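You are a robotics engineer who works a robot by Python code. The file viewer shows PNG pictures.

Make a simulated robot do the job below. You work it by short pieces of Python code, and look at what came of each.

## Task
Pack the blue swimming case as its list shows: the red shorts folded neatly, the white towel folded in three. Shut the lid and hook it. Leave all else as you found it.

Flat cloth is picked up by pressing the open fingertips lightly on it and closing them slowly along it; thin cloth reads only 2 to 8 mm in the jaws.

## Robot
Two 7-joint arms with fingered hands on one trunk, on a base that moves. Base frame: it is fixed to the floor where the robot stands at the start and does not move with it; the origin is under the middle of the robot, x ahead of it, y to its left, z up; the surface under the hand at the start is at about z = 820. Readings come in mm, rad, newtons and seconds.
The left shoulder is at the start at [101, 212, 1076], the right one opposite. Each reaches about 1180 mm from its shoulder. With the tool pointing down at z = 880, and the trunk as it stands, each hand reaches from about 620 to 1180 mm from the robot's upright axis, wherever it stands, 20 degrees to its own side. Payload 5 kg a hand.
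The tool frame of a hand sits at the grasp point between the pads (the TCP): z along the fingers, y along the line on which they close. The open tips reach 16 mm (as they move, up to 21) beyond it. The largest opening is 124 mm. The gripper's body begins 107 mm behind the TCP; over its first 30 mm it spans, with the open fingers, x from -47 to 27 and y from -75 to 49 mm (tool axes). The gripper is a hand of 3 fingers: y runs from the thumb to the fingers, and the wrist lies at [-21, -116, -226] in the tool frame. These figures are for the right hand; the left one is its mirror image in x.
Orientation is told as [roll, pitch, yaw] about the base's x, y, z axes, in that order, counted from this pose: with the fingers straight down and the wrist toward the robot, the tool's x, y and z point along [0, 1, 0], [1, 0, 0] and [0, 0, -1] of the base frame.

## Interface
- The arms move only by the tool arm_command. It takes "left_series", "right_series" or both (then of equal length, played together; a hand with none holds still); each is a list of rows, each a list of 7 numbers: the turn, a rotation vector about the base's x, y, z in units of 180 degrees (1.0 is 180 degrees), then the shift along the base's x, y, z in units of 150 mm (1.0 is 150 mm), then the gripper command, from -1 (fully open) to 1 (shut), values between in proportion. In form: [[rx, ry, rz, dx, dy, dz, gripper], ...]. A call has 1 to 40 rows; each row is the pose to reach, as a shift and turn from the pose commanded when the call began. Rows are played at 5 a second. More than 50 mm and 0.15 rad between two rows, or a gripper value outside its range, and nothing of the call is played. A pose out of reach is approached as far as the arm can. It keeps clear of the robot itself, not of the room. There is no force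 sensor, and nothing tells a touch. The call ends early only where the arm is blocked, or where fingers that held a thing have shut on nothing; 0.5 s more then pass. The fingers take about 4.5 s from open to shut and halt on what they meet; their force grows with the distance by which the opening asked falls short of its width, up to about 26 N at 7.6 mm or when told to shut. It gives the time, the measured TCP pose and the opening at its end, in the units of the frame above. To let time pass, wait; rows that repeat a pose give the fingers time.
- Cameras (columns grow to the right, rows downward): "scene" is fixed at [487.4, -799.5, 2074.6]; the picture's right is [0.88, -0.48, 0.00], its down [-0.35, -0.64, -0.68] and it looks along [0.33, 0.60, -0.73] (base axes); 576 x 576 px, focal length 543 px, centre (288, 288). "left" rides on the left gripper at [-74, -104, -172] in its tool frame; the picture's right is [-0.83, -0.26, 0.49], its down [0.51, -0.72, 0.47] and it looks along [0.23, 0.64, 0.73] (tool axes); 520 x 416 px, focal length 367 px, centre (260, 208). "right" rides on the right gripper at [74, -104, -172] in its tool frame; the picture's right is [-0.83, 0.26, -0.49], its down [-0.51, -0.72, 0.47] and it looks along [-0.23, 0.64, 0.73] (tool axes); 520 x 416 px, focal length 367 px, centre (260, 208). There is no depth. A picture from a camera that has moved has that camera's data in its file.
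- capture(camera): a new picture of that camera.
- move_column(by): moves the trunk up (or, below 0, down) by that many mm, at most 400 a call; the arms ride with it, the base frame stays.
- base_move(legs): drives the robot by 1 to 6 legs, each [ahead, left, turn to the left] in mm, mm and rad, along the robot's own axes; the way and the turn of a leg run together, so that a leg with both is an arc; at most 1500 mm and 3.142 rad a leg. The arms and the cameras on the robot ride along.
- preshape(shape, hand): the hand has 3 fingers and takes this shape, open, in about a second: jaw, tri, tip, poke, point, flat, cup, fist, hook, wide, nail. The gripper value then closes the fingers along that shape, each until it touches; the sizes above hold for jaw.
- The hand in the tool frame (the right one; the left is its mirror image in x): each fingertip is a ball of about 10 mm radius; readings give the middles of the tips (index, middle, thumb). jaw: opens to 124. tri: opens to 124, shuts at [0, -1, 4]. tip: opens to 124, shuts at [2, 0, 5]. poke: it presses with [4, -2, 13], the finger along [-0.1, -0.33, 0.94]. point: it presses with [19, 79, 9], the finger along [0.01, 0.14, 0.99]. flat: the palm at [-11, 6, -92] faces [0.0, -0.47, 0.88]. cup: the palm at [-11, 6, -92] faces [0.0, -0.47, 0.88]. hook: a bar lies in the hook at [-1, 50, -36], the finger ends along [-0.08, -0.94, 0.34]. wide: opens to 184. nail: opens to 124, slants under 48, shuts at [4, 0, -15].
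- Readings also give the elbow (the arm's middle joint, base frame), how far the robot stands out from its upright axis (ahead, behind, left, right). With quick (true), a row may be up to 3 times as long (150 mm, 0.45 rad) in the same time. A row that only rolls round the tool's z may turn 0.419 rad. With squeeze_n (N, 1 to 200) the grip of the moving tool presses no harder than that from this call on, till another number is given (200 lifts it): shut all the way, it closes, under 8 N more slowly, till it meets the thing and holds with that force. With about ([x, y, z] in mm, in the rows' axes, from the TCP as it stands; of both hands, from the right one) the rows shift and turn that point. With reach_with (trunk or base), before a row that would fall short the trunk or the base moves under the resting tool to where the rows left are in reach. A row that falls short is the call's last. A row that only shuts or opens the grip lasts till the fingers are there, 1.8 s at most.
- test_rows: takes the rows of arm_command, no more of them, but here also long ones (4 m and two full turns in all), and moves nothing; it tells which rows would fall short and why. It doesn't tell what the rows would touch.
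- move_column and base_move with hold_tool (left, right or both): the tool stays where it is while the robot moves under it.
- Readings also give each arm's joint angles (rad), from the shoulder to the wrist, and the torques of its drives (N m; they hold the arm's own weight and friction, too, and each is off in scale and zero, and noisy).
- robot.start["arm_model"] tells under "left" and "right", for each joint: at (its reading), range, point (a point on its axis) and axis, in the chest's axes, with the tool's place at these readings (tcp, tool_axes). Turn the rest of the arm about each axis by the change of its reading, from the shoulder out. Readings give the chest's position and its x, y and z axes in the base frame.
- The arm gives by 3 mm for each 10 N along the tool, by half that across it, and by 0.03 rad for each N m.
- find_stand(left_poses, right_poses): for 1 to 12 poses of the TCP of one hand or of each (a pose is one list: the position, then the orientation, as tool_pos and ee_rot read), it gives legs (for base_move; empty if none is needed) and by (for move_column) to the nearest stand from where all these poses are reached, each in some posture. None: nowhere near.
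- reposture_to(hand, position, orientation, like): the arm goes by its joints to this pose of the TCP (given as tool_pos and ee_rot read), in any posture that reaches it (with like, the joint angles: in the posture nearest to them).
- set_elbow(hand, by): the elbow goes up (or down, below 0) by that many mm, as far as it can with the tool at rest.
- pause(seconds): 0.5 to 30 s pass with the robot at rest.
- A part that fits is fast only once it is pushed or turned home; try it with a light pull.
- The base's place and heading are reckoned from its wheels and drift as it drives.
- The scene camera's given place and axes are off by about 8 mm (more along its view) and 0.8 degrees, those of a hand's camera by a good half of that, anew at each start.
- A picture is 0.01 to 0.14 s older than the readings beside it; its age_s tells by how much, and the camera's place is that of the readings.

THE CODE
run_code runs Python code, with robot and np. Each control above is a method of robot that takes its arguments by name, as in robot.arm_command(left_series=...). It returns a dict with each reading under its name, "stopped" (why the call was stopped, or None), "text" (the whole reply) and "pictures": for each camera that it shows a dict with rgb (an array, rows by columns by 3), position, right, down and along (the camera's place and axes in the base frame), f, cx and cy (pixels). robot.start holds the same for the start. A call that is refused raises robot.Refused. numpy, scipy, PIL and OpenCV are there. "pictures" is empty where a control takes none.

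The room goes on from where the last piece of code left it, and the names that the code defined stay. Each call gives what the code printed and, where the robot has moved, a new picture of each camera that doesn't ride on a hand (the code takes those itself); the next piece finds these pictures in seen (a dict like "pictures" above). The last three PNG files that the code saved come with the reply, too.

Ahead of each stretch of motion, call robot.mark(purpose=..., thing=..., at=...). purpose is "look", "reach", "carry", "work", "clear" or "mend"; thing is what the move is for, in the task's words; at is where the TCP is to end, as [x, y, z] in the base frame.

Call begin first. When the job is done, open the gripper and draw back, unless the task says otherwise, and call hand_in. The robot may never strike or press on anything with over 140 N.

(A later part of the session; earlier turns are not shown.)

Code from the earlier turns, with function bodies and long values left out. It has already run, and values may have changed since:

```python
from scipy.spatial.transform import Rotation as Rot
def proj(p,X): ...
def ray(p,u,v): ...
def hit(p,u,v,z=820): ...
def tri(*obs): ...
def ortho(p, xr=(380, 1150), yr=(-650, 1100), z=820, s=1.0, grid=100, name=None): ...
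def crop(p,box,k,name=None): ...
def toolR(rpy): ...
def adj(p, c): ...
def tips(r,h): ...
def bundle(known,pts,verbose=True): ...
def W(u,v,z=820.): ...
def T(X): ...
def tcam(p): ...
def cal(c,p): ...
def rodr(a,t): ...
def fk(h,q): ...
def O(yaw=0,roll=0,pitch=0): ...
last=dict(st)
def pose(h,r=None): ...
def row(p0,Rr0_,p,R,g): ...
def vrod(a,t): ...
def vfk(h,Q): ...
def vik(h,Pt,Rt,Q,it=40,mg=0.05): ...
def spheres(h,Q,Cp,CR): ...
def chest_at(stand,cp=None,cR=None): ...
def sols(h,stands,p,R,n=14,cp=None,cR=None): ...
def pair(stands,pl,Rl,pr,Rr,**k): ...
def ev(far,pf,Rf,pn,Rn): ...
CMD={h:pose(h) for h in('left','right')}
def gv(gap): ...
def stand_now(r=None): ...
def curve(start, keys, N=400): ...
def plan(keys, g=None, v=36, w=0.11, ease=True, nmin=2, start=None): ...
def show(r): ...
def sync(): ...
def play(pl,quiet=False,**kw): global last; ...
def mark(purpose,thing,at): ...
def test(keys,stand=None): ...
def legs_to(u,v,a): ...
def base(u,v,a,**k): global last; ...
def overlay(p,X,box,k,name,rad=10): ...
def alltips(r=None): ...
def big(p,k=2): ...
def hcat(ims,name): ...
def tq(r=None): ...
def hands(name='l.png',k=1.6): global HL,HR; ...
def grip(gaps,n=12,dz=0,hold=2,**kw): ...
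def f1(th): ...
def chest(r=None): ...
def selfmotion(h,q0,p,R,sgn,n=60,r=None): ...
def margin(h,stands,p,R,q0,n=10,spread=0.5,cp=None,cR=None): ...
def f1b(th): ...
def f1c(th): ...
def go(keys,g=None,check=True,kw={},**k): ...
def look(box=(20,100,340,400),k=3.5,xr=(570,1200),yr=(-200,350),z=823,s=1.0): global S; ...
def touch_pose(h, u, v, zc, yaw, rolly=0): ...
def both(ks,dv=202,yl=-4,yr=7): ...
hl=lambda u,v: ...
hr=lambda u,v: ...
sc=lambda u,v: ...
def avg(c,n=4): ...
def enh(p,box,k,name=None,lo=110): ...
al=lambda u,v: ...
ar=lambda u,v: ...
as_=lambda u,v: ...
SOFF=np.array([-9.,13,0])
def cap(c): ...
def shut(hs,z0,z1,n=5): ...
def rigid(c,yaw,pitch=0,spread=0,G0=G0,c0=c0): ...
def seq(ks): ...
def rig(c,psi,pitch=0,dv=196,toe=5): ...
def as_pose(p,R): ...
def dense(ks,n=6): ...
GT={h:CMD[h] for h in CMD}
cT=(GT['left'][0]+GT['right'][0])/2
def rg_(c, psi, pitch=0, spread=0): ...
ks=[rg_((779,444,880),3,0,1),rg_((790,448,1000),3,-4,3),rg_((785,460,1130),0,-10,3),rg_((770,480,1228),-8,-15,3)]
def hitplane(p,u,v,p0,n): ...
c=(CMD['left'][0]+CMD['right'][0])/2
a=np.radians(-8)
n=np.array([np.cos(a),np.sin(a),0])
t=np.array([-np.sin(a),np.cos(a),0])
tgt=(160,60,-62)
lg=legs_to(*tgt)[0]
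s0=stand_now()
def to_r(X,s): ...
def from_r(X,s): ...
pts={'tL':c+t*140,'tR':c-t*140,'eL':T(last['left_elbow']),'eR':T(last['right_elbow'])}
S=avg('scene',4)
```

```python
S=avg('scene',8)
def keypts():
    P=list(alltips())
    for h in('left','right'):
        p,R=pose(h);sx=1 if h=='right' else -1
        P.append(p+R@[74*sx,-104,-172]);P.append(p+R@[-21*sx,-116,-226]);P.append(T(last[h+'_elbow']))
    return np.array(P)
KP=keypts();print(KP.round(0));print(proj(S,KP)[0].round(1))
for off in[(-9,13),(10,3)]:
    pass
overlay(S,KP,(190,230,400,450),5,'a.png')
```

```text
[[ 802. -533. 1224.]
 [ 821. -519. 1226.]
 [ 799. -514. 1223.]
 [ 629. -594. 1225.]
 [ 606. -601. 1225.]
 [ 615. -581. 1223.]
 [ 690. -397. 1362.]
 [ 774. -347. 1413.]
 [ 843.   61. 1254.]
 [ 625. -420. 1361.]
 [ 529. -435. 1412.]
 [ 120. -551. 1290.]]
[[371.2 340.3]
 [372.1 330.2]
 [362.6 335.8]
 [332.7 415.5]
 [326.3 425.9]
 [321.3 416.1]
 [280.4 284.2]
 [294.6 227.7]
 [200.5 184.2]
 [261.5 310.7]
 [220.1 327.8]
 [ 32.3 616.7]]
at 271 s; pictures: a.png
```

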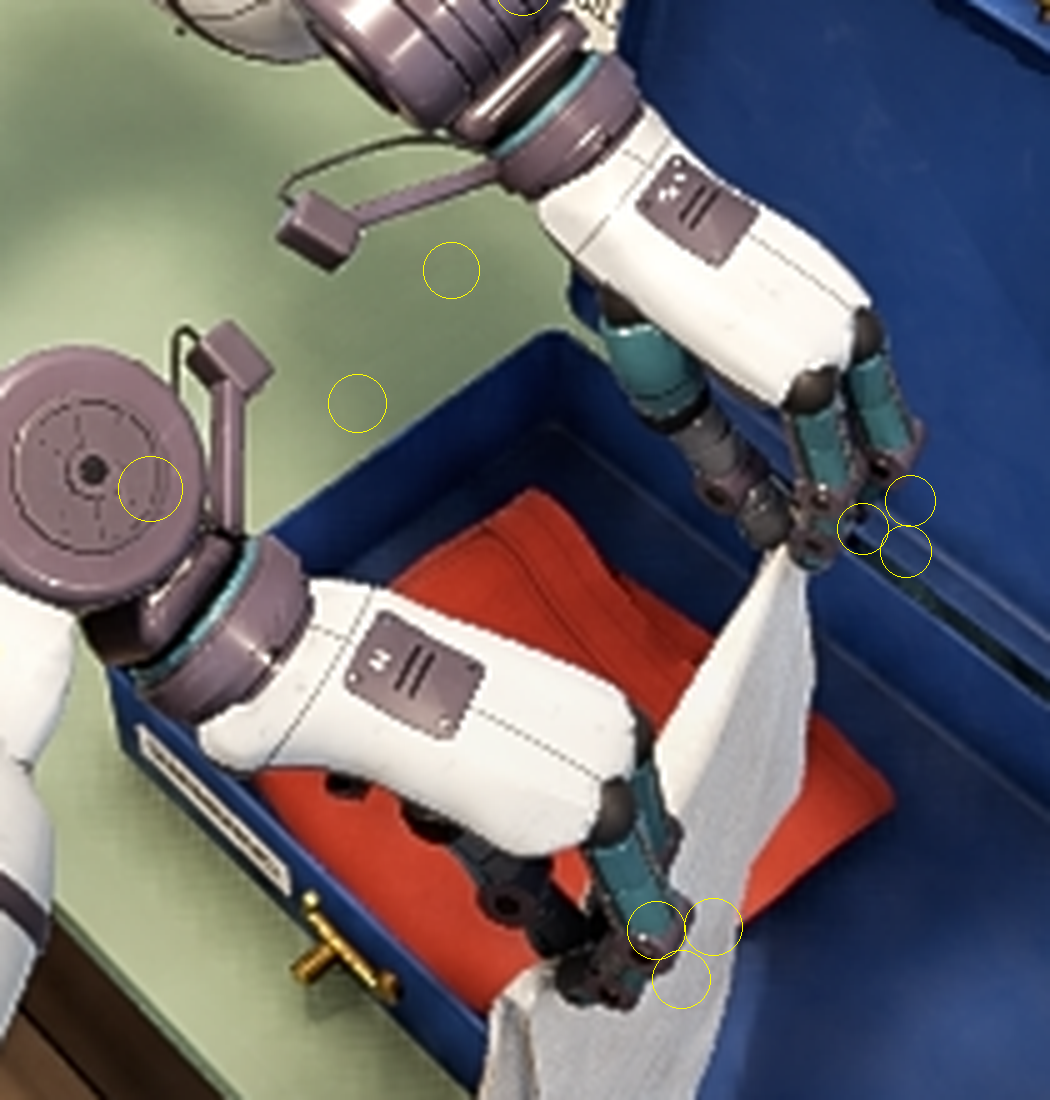

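```python
from scipy.optimize import least_squares
obs={0:(812,545),2:(770,520),4:(590,980),5:(565,930)}
ob=np.array([[190+v[0]/5,230+v[1]/5] for v in obs.values()])
def f(x):
    q=dict(S);q['position']=S['position']+[x[0],x[1],0];return (proj(q,KP[list(obs)])[0]-ob).ravel()
s=least_squares(f,[0,0]);print(s.x,s.fun.round(1));SOFF=SOFF+np.array([s.x[0],s.x[1],0]);print(SOFF)
S=avg('scene',8);overlay(S,KP,(190,230,400,450),4,'a.png')
hcat([ortho(S,(620,1080),(-760,-120),z=z,s=1.3,grid=50) for z in(897,832)],'r.png')
```

```text
[ 23.41258933 -24.29192743] [ 1.4  0.7  1.4  1.2 -1.4 -0.9 -1.  -0.7]
[ 14.41258933 -11.29192743   0.        ]
at 271 s; pictures: a.png, r.png
```

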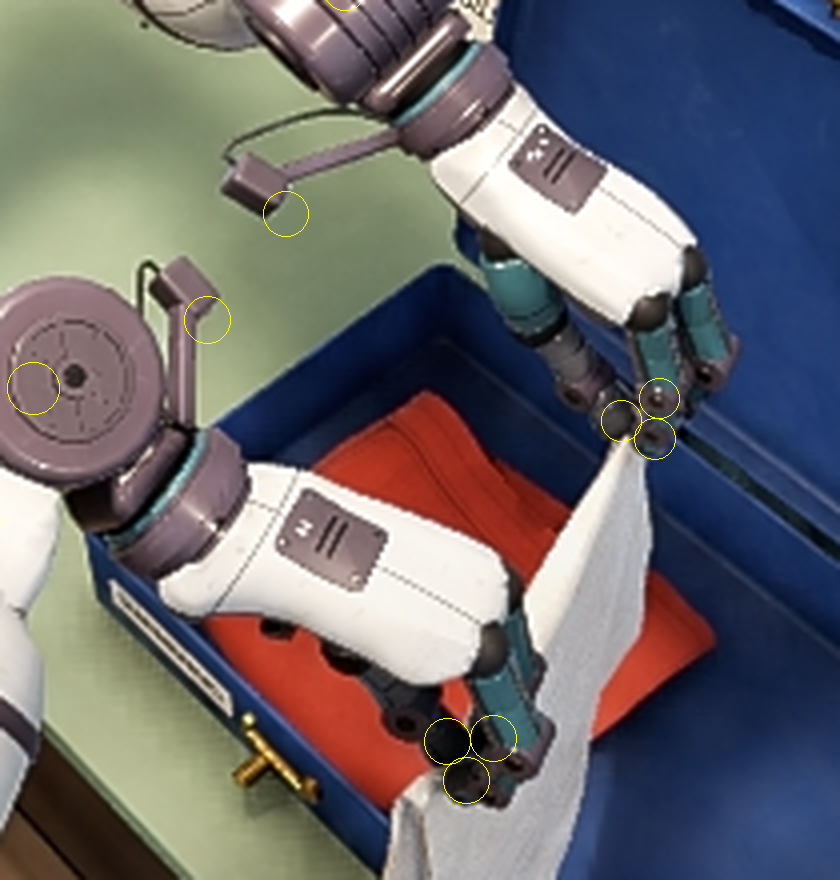

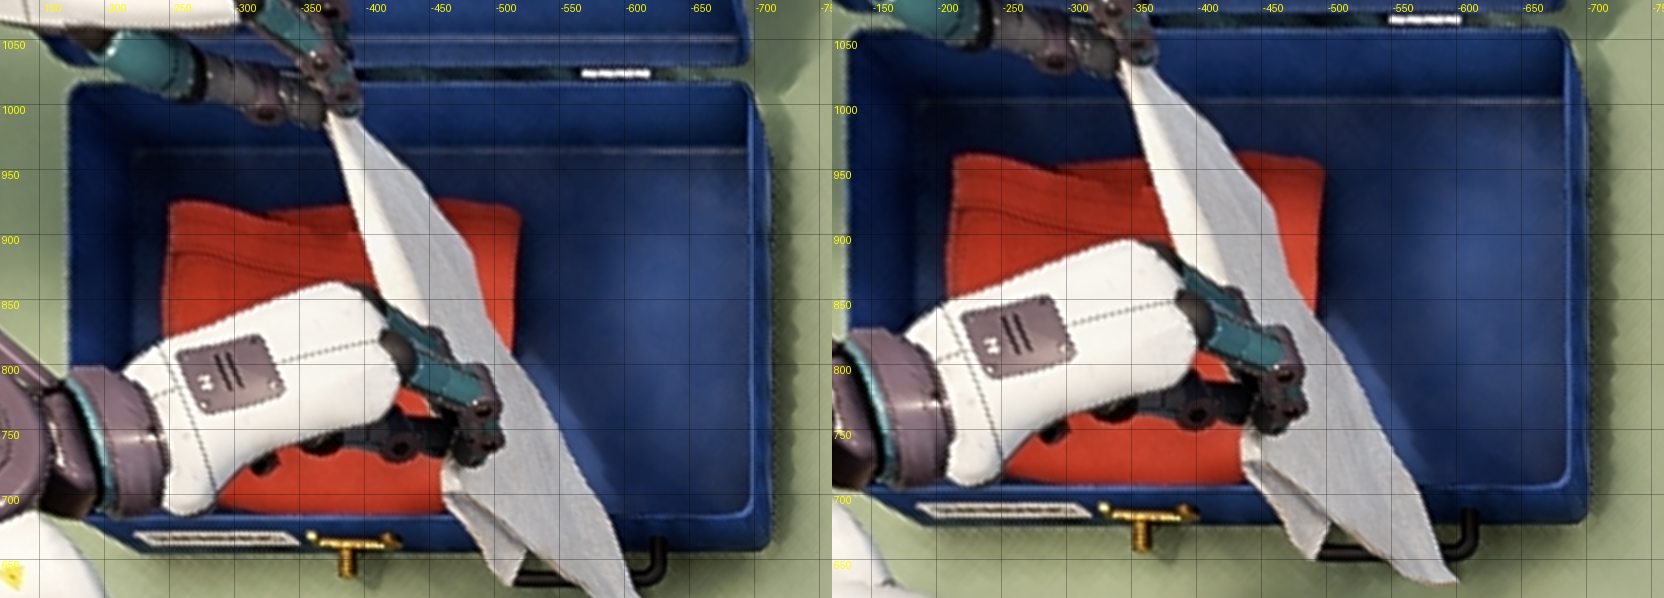

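```python
mark('carry','white towel',(851,-522,1145))
ks=[rg_((790,-535,1228),-81,-14,3),rg_((846,-520,1215),-89,-12,3),rg_((851,-518,1185),-90,-10,3),rg_((851,-520,1145),-90,-8,3)]
go(seq(ks),v=20,w=0.07)
def caseview(z=832,box=(230,230,500,530),k=3.6):
    global S
    S=avg('scene',4);crop(S,box,k,'a.png');hands()
    hcat([ortho(q,(640,1060),(-760,-380),z=z,s=1.4,grid=50) for q in(HL,HR,S)],'r.png')
caseview();print(last['left_joint angles'],last['right_joint angles'])
```

```text
left [ 950.9 -519.4 1145.9] err [0.3 1.  0.9] [-0.  -0.1  0.1] gap 1.9 tipz [1142.  1144.9 1142.9] elbow [ 858.   28. 1205.]
right [ 751.5 -518.2 1145.9] err [0.1 1.5 0.9] [-0.2 -0.1  0.1] gap 0.6 tipz [1142.8 1143.2 1142.8] elbow [ 293. -472. 1284.]
t 274.1 stand [163.3  60.1 -61.6] [("left joints allow a turn about the tool's z of", [1.222, -1.047]), ("right joints allow a turn about the tool's z of", [0.873, -2.793])]
[-0.44, 2.133, 1.412, 1.279, 1.979, -1.119, -0.325] [2.665, -0.084, -1.548, 1.272, 1.197, -1.817, 1.634]
at 276 s; pictures: scene, a.png, l.png, r.png
```

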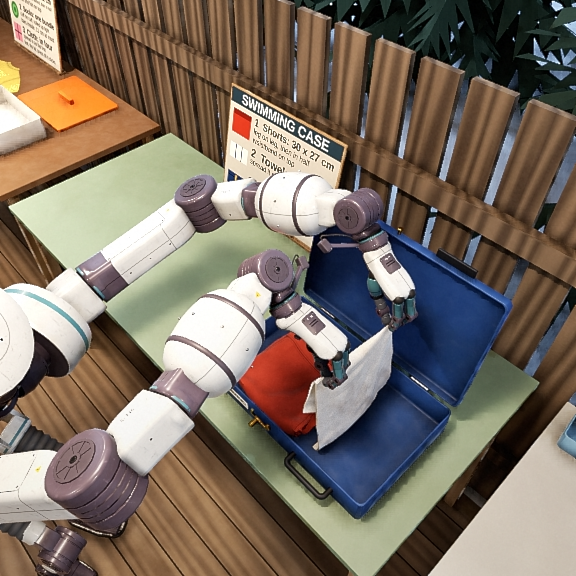

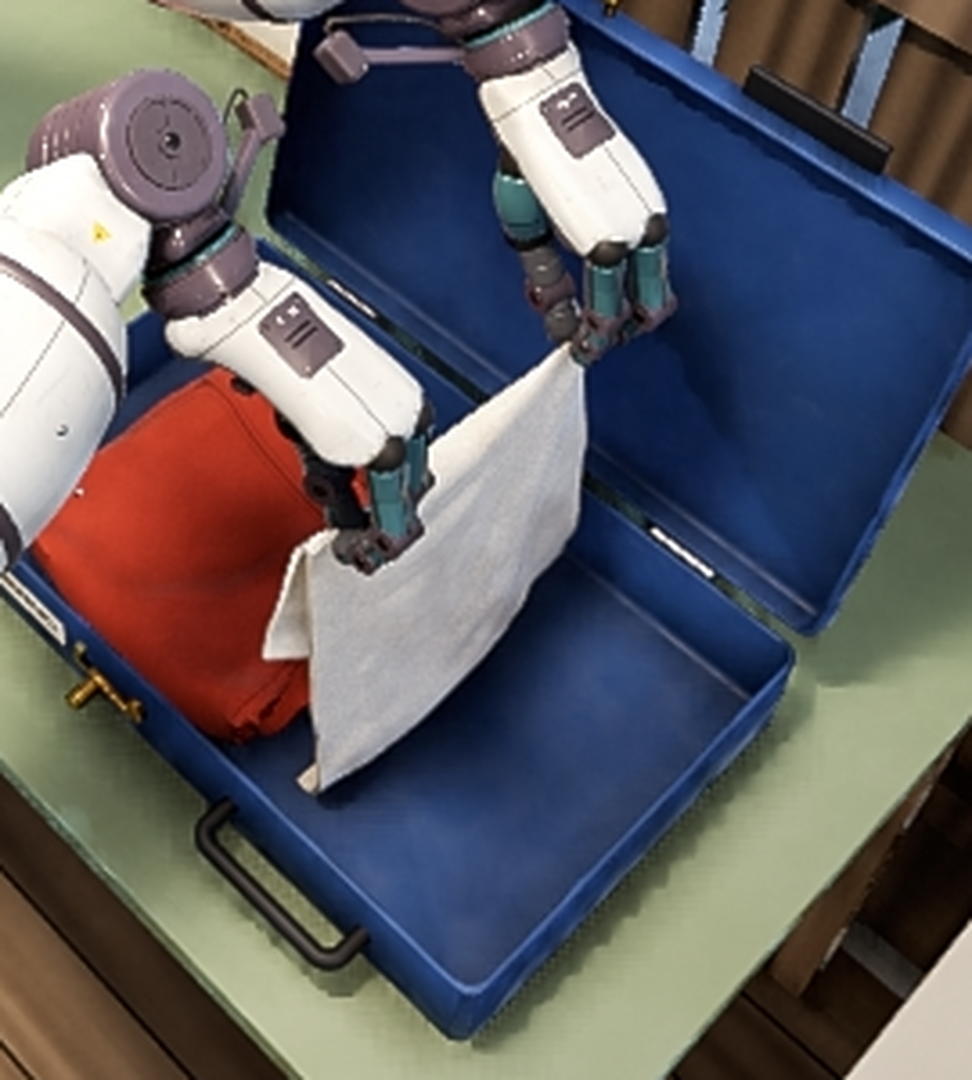

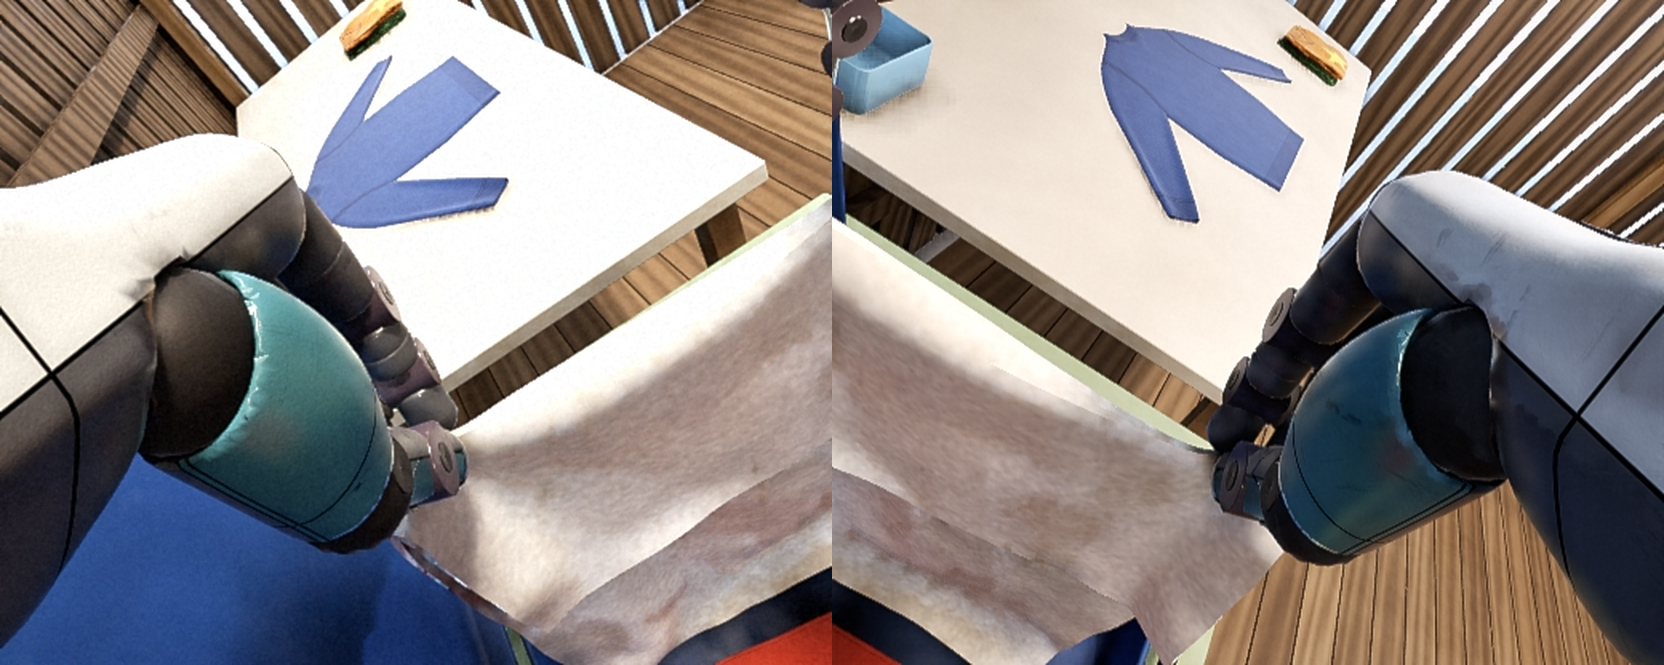

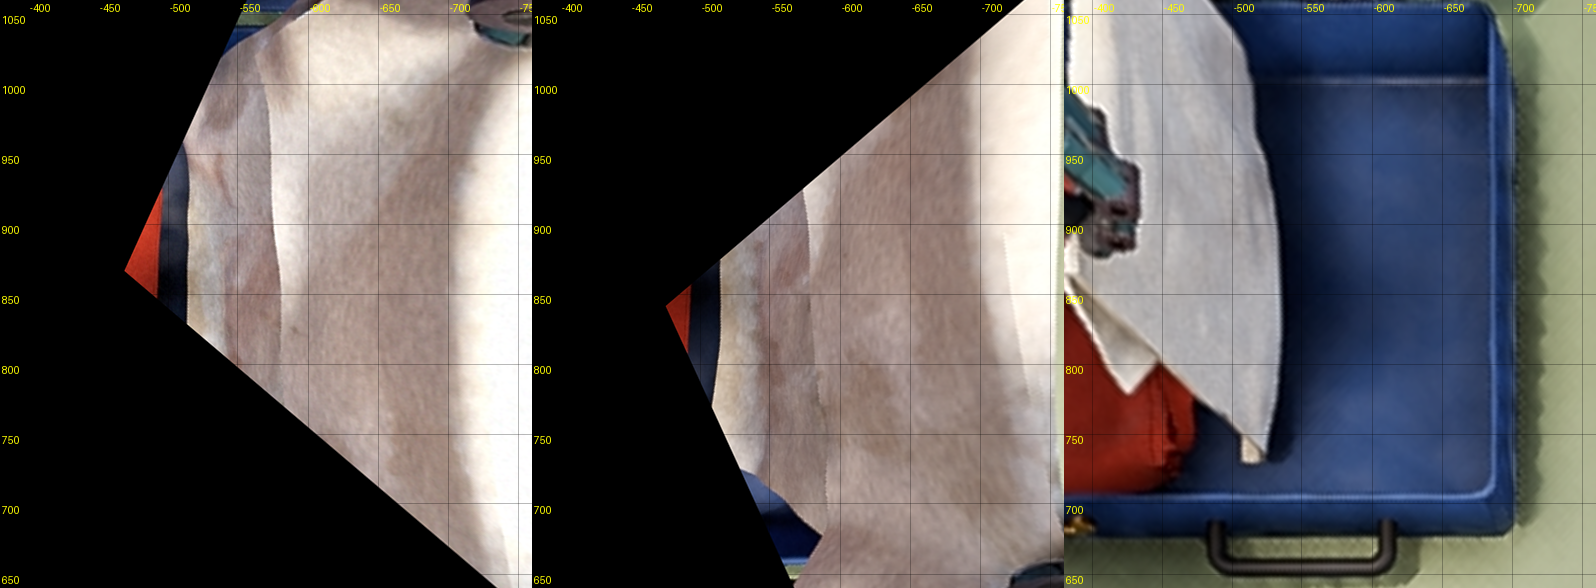

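```python
S=avg('scene',8);crop(S,(290,310,420,465),7,'a.png')
enhL=big(avg('left',4),2);enhR=big(avg('right',4),2);hcat([enhL,enhR],'l.png')
for nm,px in [('C front corner',(303.6,412.5)),('top front',(230+303/3.6,230+545/3.6)),('A bend front',(230+318/3.6,230+795/3.6)),('A corner',(230+298/3.6,230+780/3.6))]:
    print(nm,[hitplane(S,*px,[u,0,0],np.array([1.,0,0])).round(0).tolist() for u in(705,715,725)])
overlay(S,alltips(),(290,290,430,430),6,'r.png')
```

```text
C front corner [[705.0, -498.0, 1016.0], [715.0, -488.0, 992.0], [725.0, -479.0, 967.0]]
top front [[705.0, -524.0, 1169.0], [715.0, -515.0, 1148.0], [725.0, -506.0, 1127.0]]
A bend front [[705.0, -548.0, 908.0], [715.0, -540.0, 881.0], [725.0, -532.0, 854.0]]
A corner [[705.0, -531.0, 902.0], [715.0, -522.0, 875.0], [725.0, -513.0, 848.0]]
at 276 s; pictures: a.png, r.png
```

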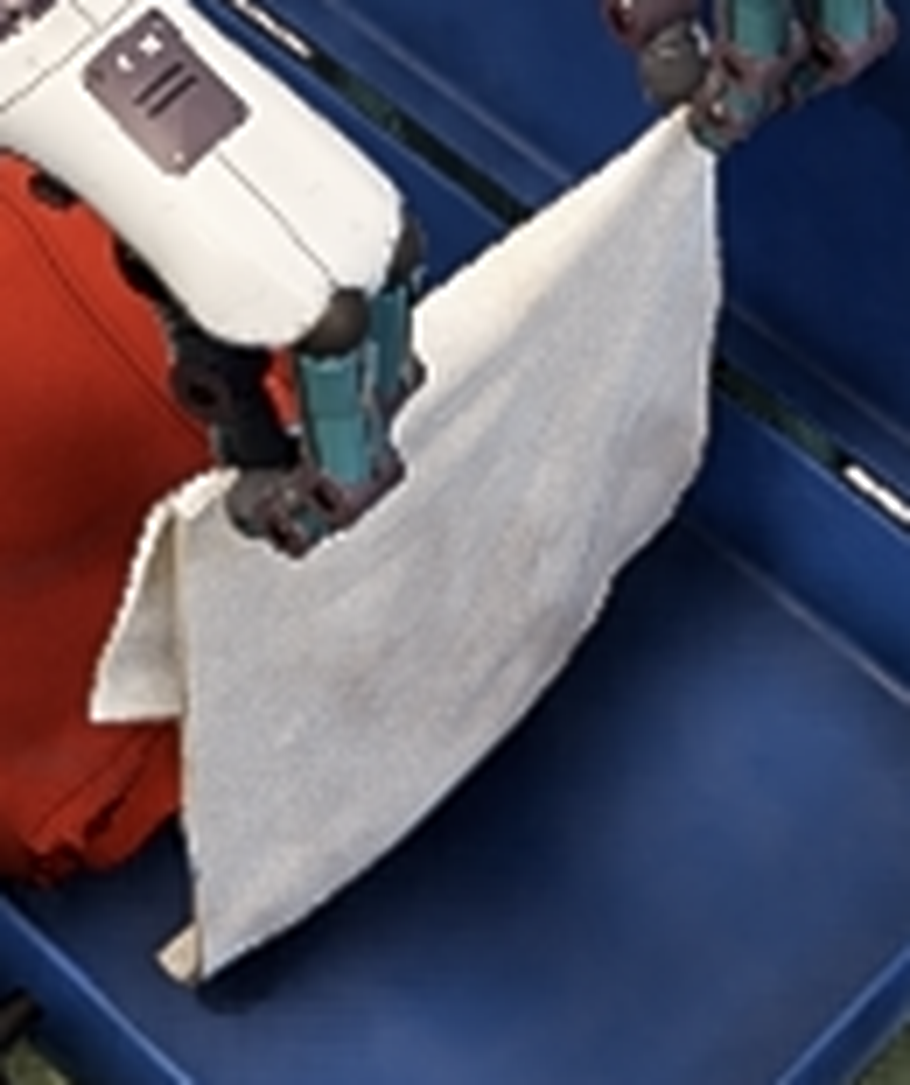

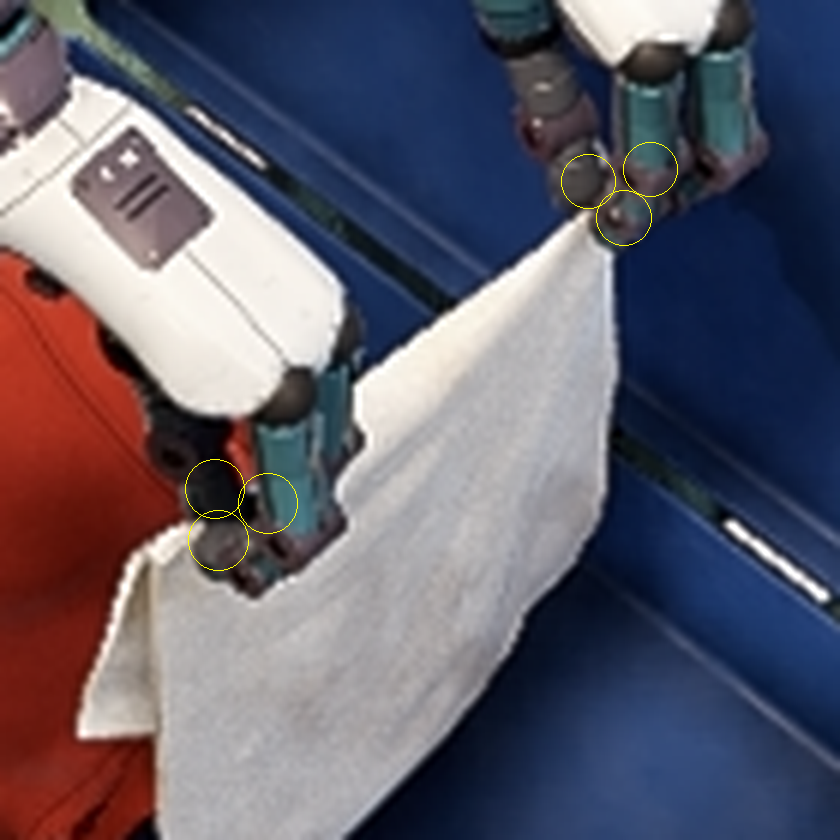

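```python
mark('work','white towel',(843,-660,1002))
ks=[rg_((847,-560,1110),-90,-7,3),rg_((843,-615,1052),-90,-5,3),rg_((843,-660,1002),-90,-4,3)]
go(seq(ks),v=14,w=0.07)
caseview();print(last['left_joint angles'],last['right_joint angles'])
```

```text
left [ 943.3 -659.1 1002.4] err [0.7 1.3 0.4] [-0.2 -0.  -0. ] gap 1.9 tipz [ 997.6 1000.9  999.8] elbow [ 835. -108. 1168.]
right [ 744.  -658.1 1002.9] err [0.7 1.5 0.9] [-0.3 -0.3  0.1] gap 0.6 tipz [ 999.1  999.5 1000.2] elbow [ 268. -529. 1194.]
t 280.1 stand [163.3  60.1 -61.6] [("left joints allow a turn about the tool's z of", [0.524, -1.222]), ("right joints allow a turn about the tool's z of", [1.047, -2.443])]
[-0.668, 2.389, 1.384, 1.012, 1.998, -0.974, -0.403] [2.464, 0.019, -1.648, 1.19, 1.093, -1.593, 1.55]
at 281 s; pictures: scene, a.png, l.png, r.png
```

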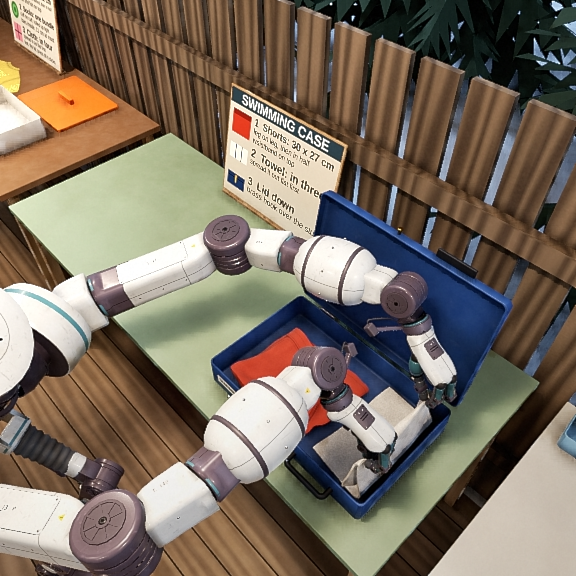

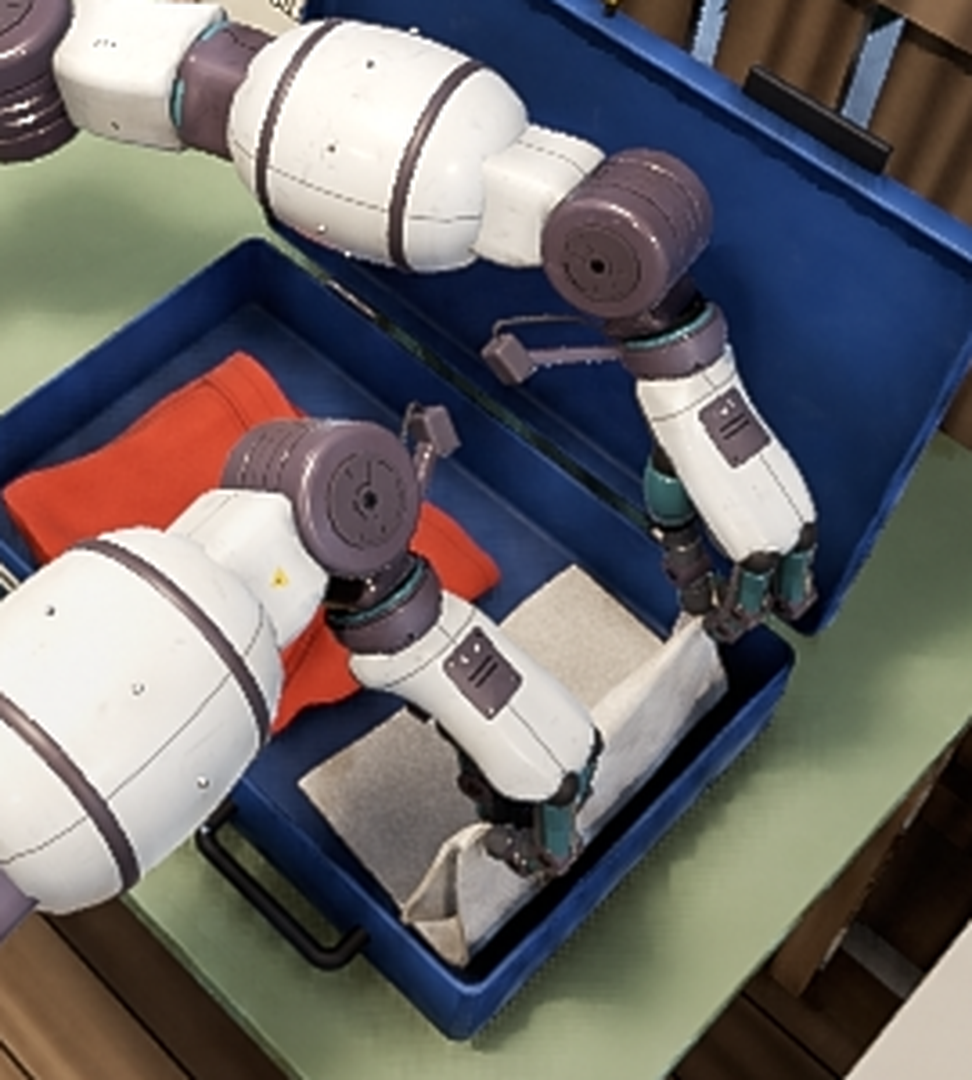

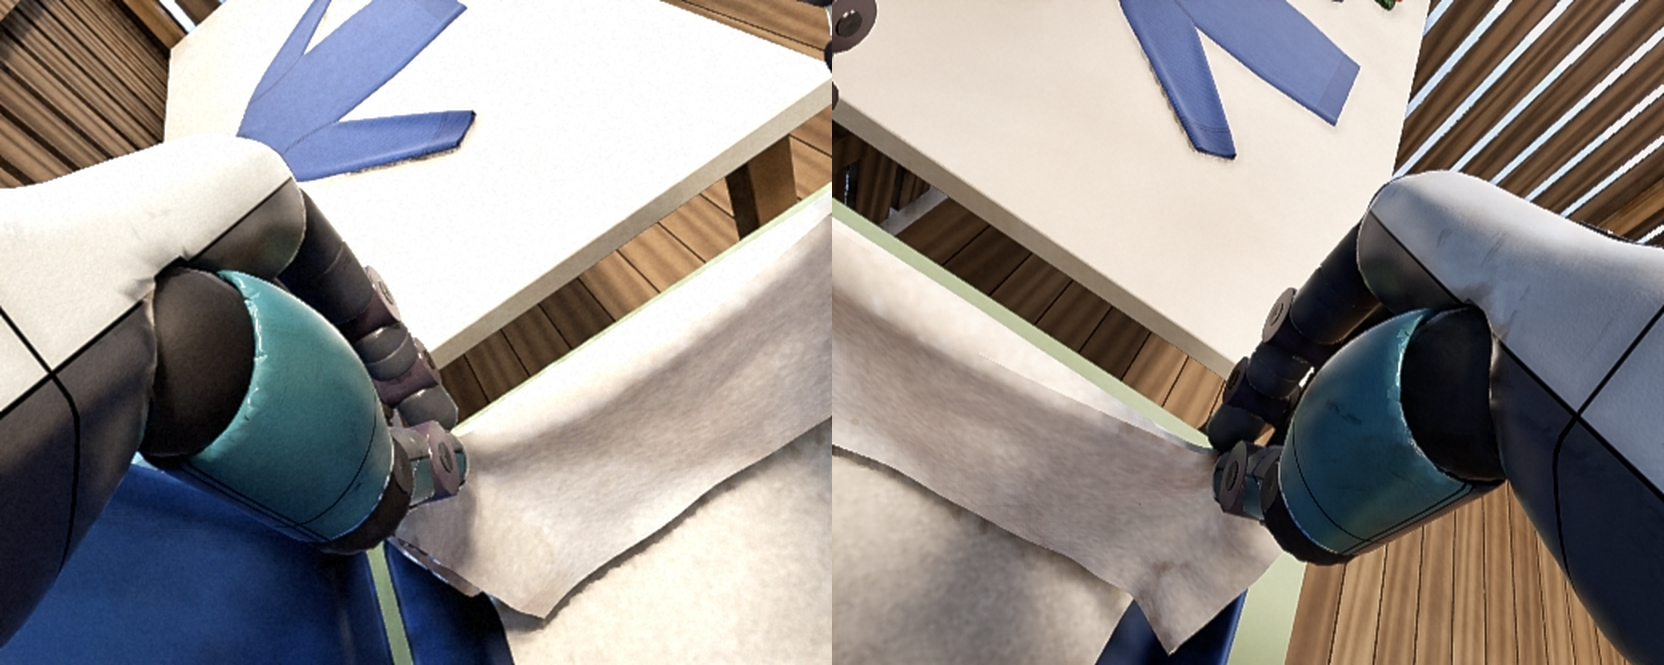

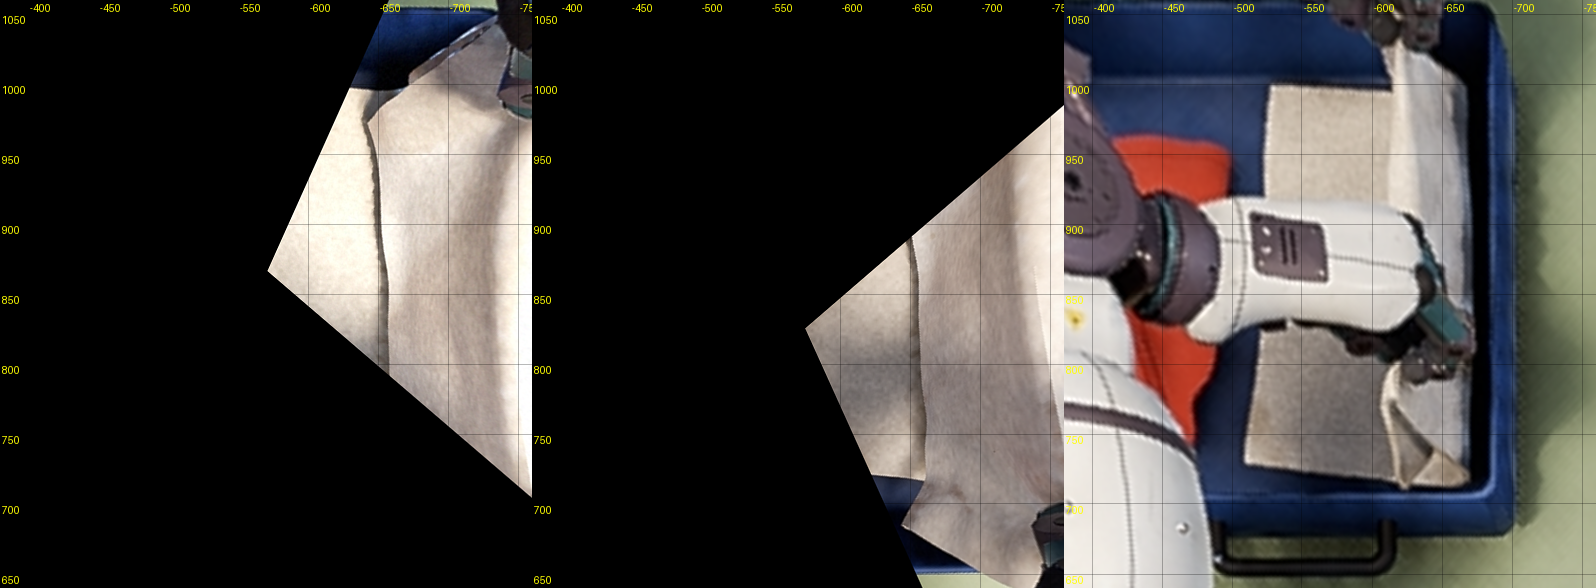

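```python
S=avg('scene',8);crop(S,(305,385,445,515),7,'a.png')
print(tri((S,230+403/3.6,230+921/3.6),(HR,(1171-832)/1.6,654/1.6)))
print(tri((HL,545/1.6,618/1.6),(HL,545/1.6,618/1.6)) if 0 else '')
# hem profile from both hand cameras
def hem(q,pts,z): return np.array([hit(q,u/1.6,v/1.6,z) for u,v in pts]).round(0)
for z in(836,850,865):
    print(z,hem(HL,[(545,618),(620,552),(700,500),(828,421)],z)[:,:2].tolist(),hem(HR,[(2,449),(100,492),(200,540),(303,595),(339,654)],z)[:,:2].tolist())
```

```text
(array([ 697.91999466, -632.32678835,  870.16630767]), array([0.4, 0.4]))

836 [[970.0, -641.0], [918.0, -651.0], [869.0, -654.0], [796.0, -656.0]] [[888.0, -649.0], [839.0, -654.0], [782.0, -659.0], [718.0, -661.0], [686.0, -644.0]]
850 [[967.0, -637.0], [916.0, -646.0], [869.0, -649.0], [800.0, -650.0]] [[885.0, -644.0], [837.0, -649.0], [783.0, -653.0], [722.0, -656.0], [691.0, -639.0]]
865 [[963.0, -632.0], [915.0, -641.0], [870.0, -643.0], [804.0, -645.0]] [[881.0, -639.0], [836.0, -644.0], [785.0, -648.0], [726.0, -650.0], [696.0, -634.0]]
at 281 s; pictures: a.png
```

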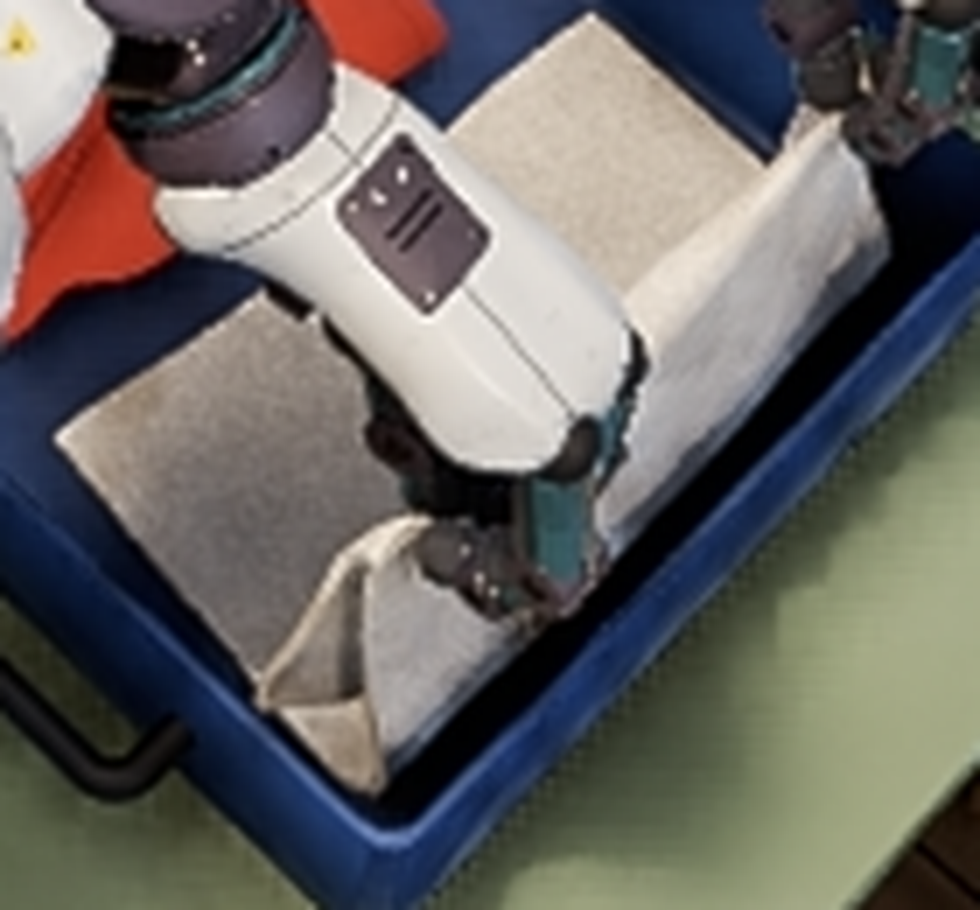

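```python
mark('work','white towel',(852,-618,940))
ks=[rg_((845,-668,992),-91,-3,3),rg_((846,-667,982),-91.5,-3,3),rg_((849,-646,964),-92,-6,3),rg_((852,-618,940),-92.5,-9,3)]
go(seq(ks),v=9,w=0.07)
caseview(z=836,box=(270,340,470,530),k=5)
```

```text
left [ 950.9 -621.9  940.3] err [-0.6  0.8  0.2] [ 0.  -0.  -0.1] gap 1.9 tipz [936.6 939.4 937.2] elbow [ 861.  -49. 1126.]
right [ 752.4 -612.7  940.8] err [-0.1  0.6  0.9] [-0.   0.2 -0. ] gap 0.6 tipz [937.8 938.3 937.6] elbow [ 291. -519. 1176.]
t 283.6 stand [163.3  60.  -61.6] [("left joints allow a turn about the tool's z of", [0.873, -1.571]), ("right joints allow a turn about the tool's z of", [1.047, -2.793])]
at 284 s; pictures: scene, a.png, l.png, r.png
```

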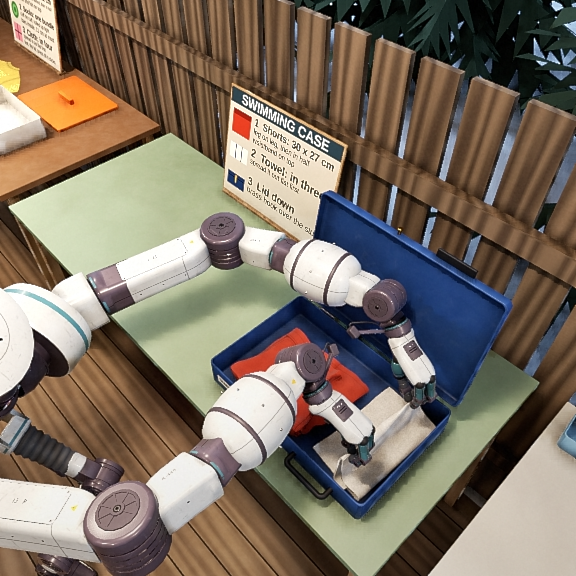

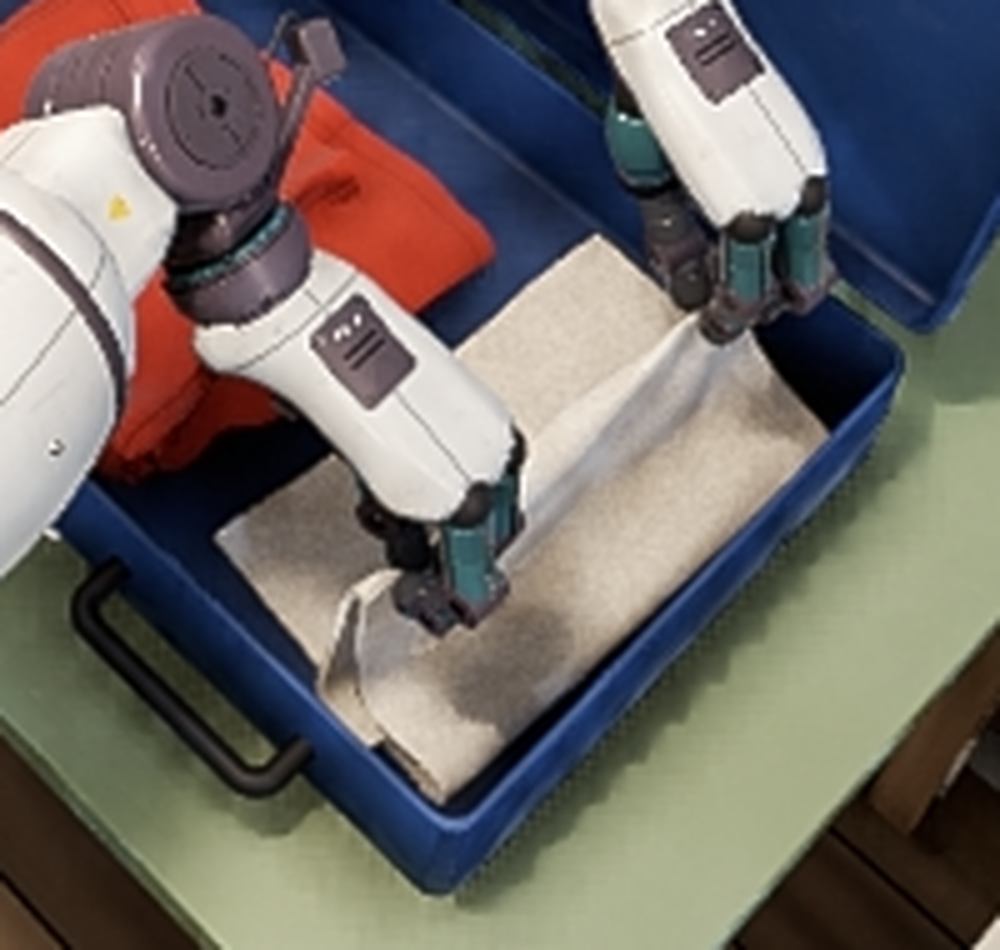

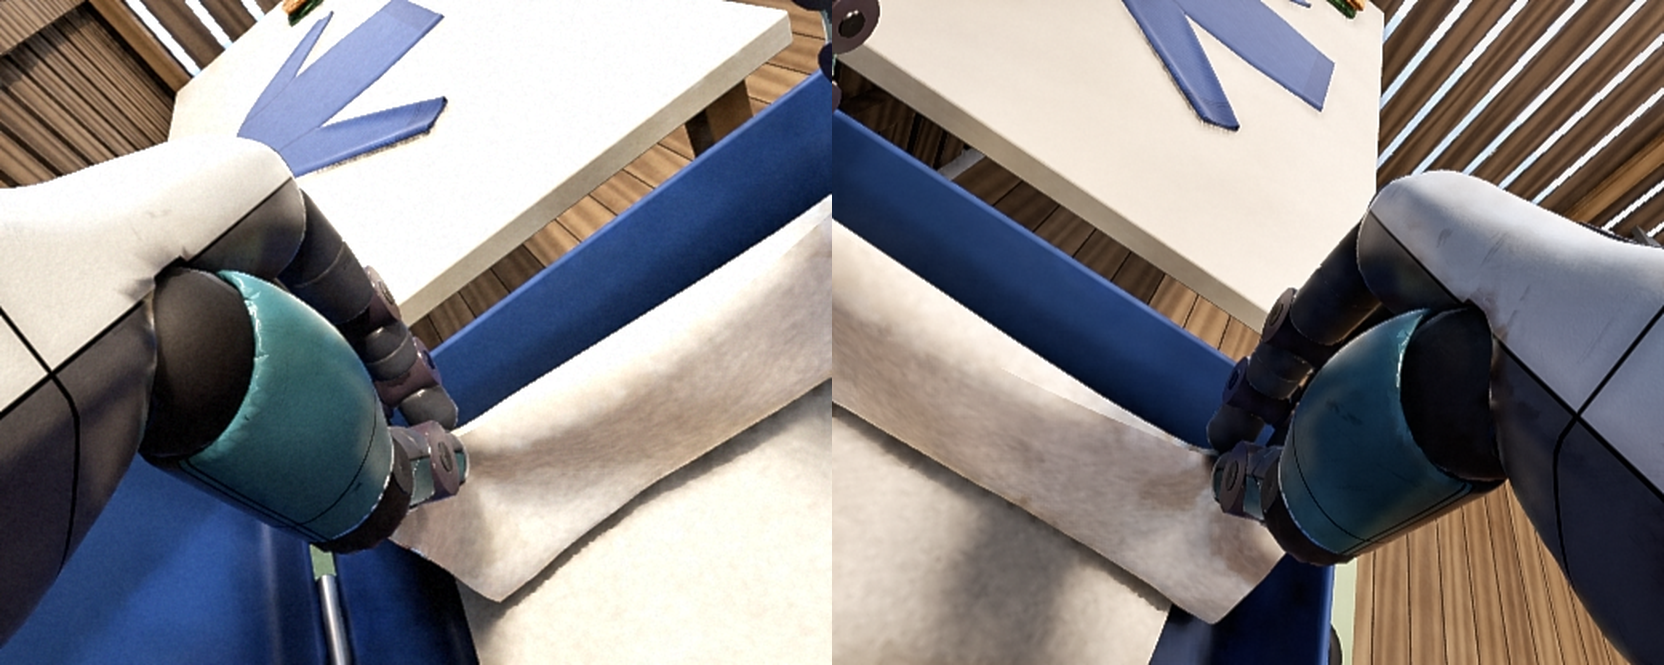

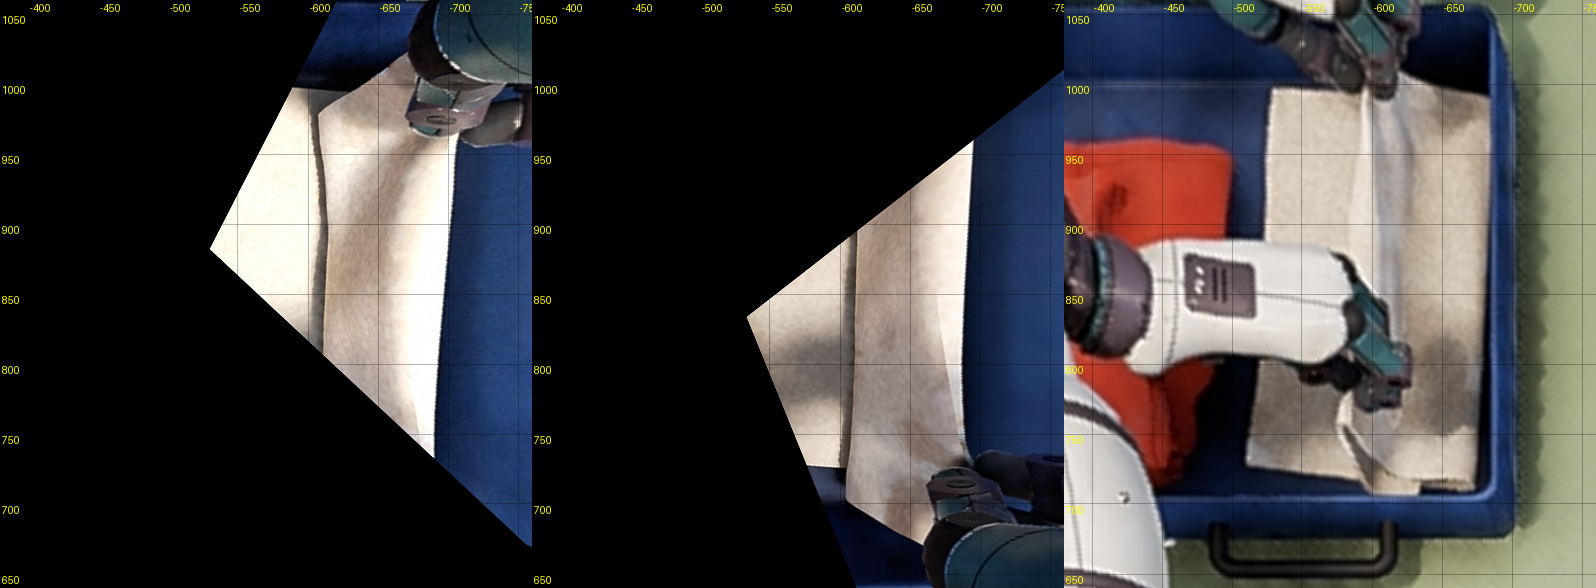

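```python
mark('work','white towel',(860,-531,860))
ks=[rg_((856,-577,900),-93,-13,3),rg_((859,-545,872),-93.5,-17,2),rg_((860,-531,860),-93.5,-20,1)]
go(seq(ks),v=11,w=0.07)
caseview(z=838,box=(270,340,470,530),k=5)
```

```text
left [ 958.7 -536.6  861.5] err [0.3 0.8 1.4] [0.2 0.1 0. ] gap 1.9 tipz [860.4 861.8 857.4] elbow [ 878.   71. 1080.]
right [ 761.5 -523.8  860.3] err [-0.   0.8  0.4] [0.1 0.3 0.2] gap 0.6 tipz [859.3 859.5 856. ] elbow [ 334. -500. 1087.]
t 286.8 stand [163.3  60.  -61.6] [("left joints allow a turn about the tool's z of", [2.443, -0.175]), ("right joints allow a turn about the tool's z of", [0.873, -3.665])]
at 287 s; pictures: scene, a.png, l.png, r.png
```

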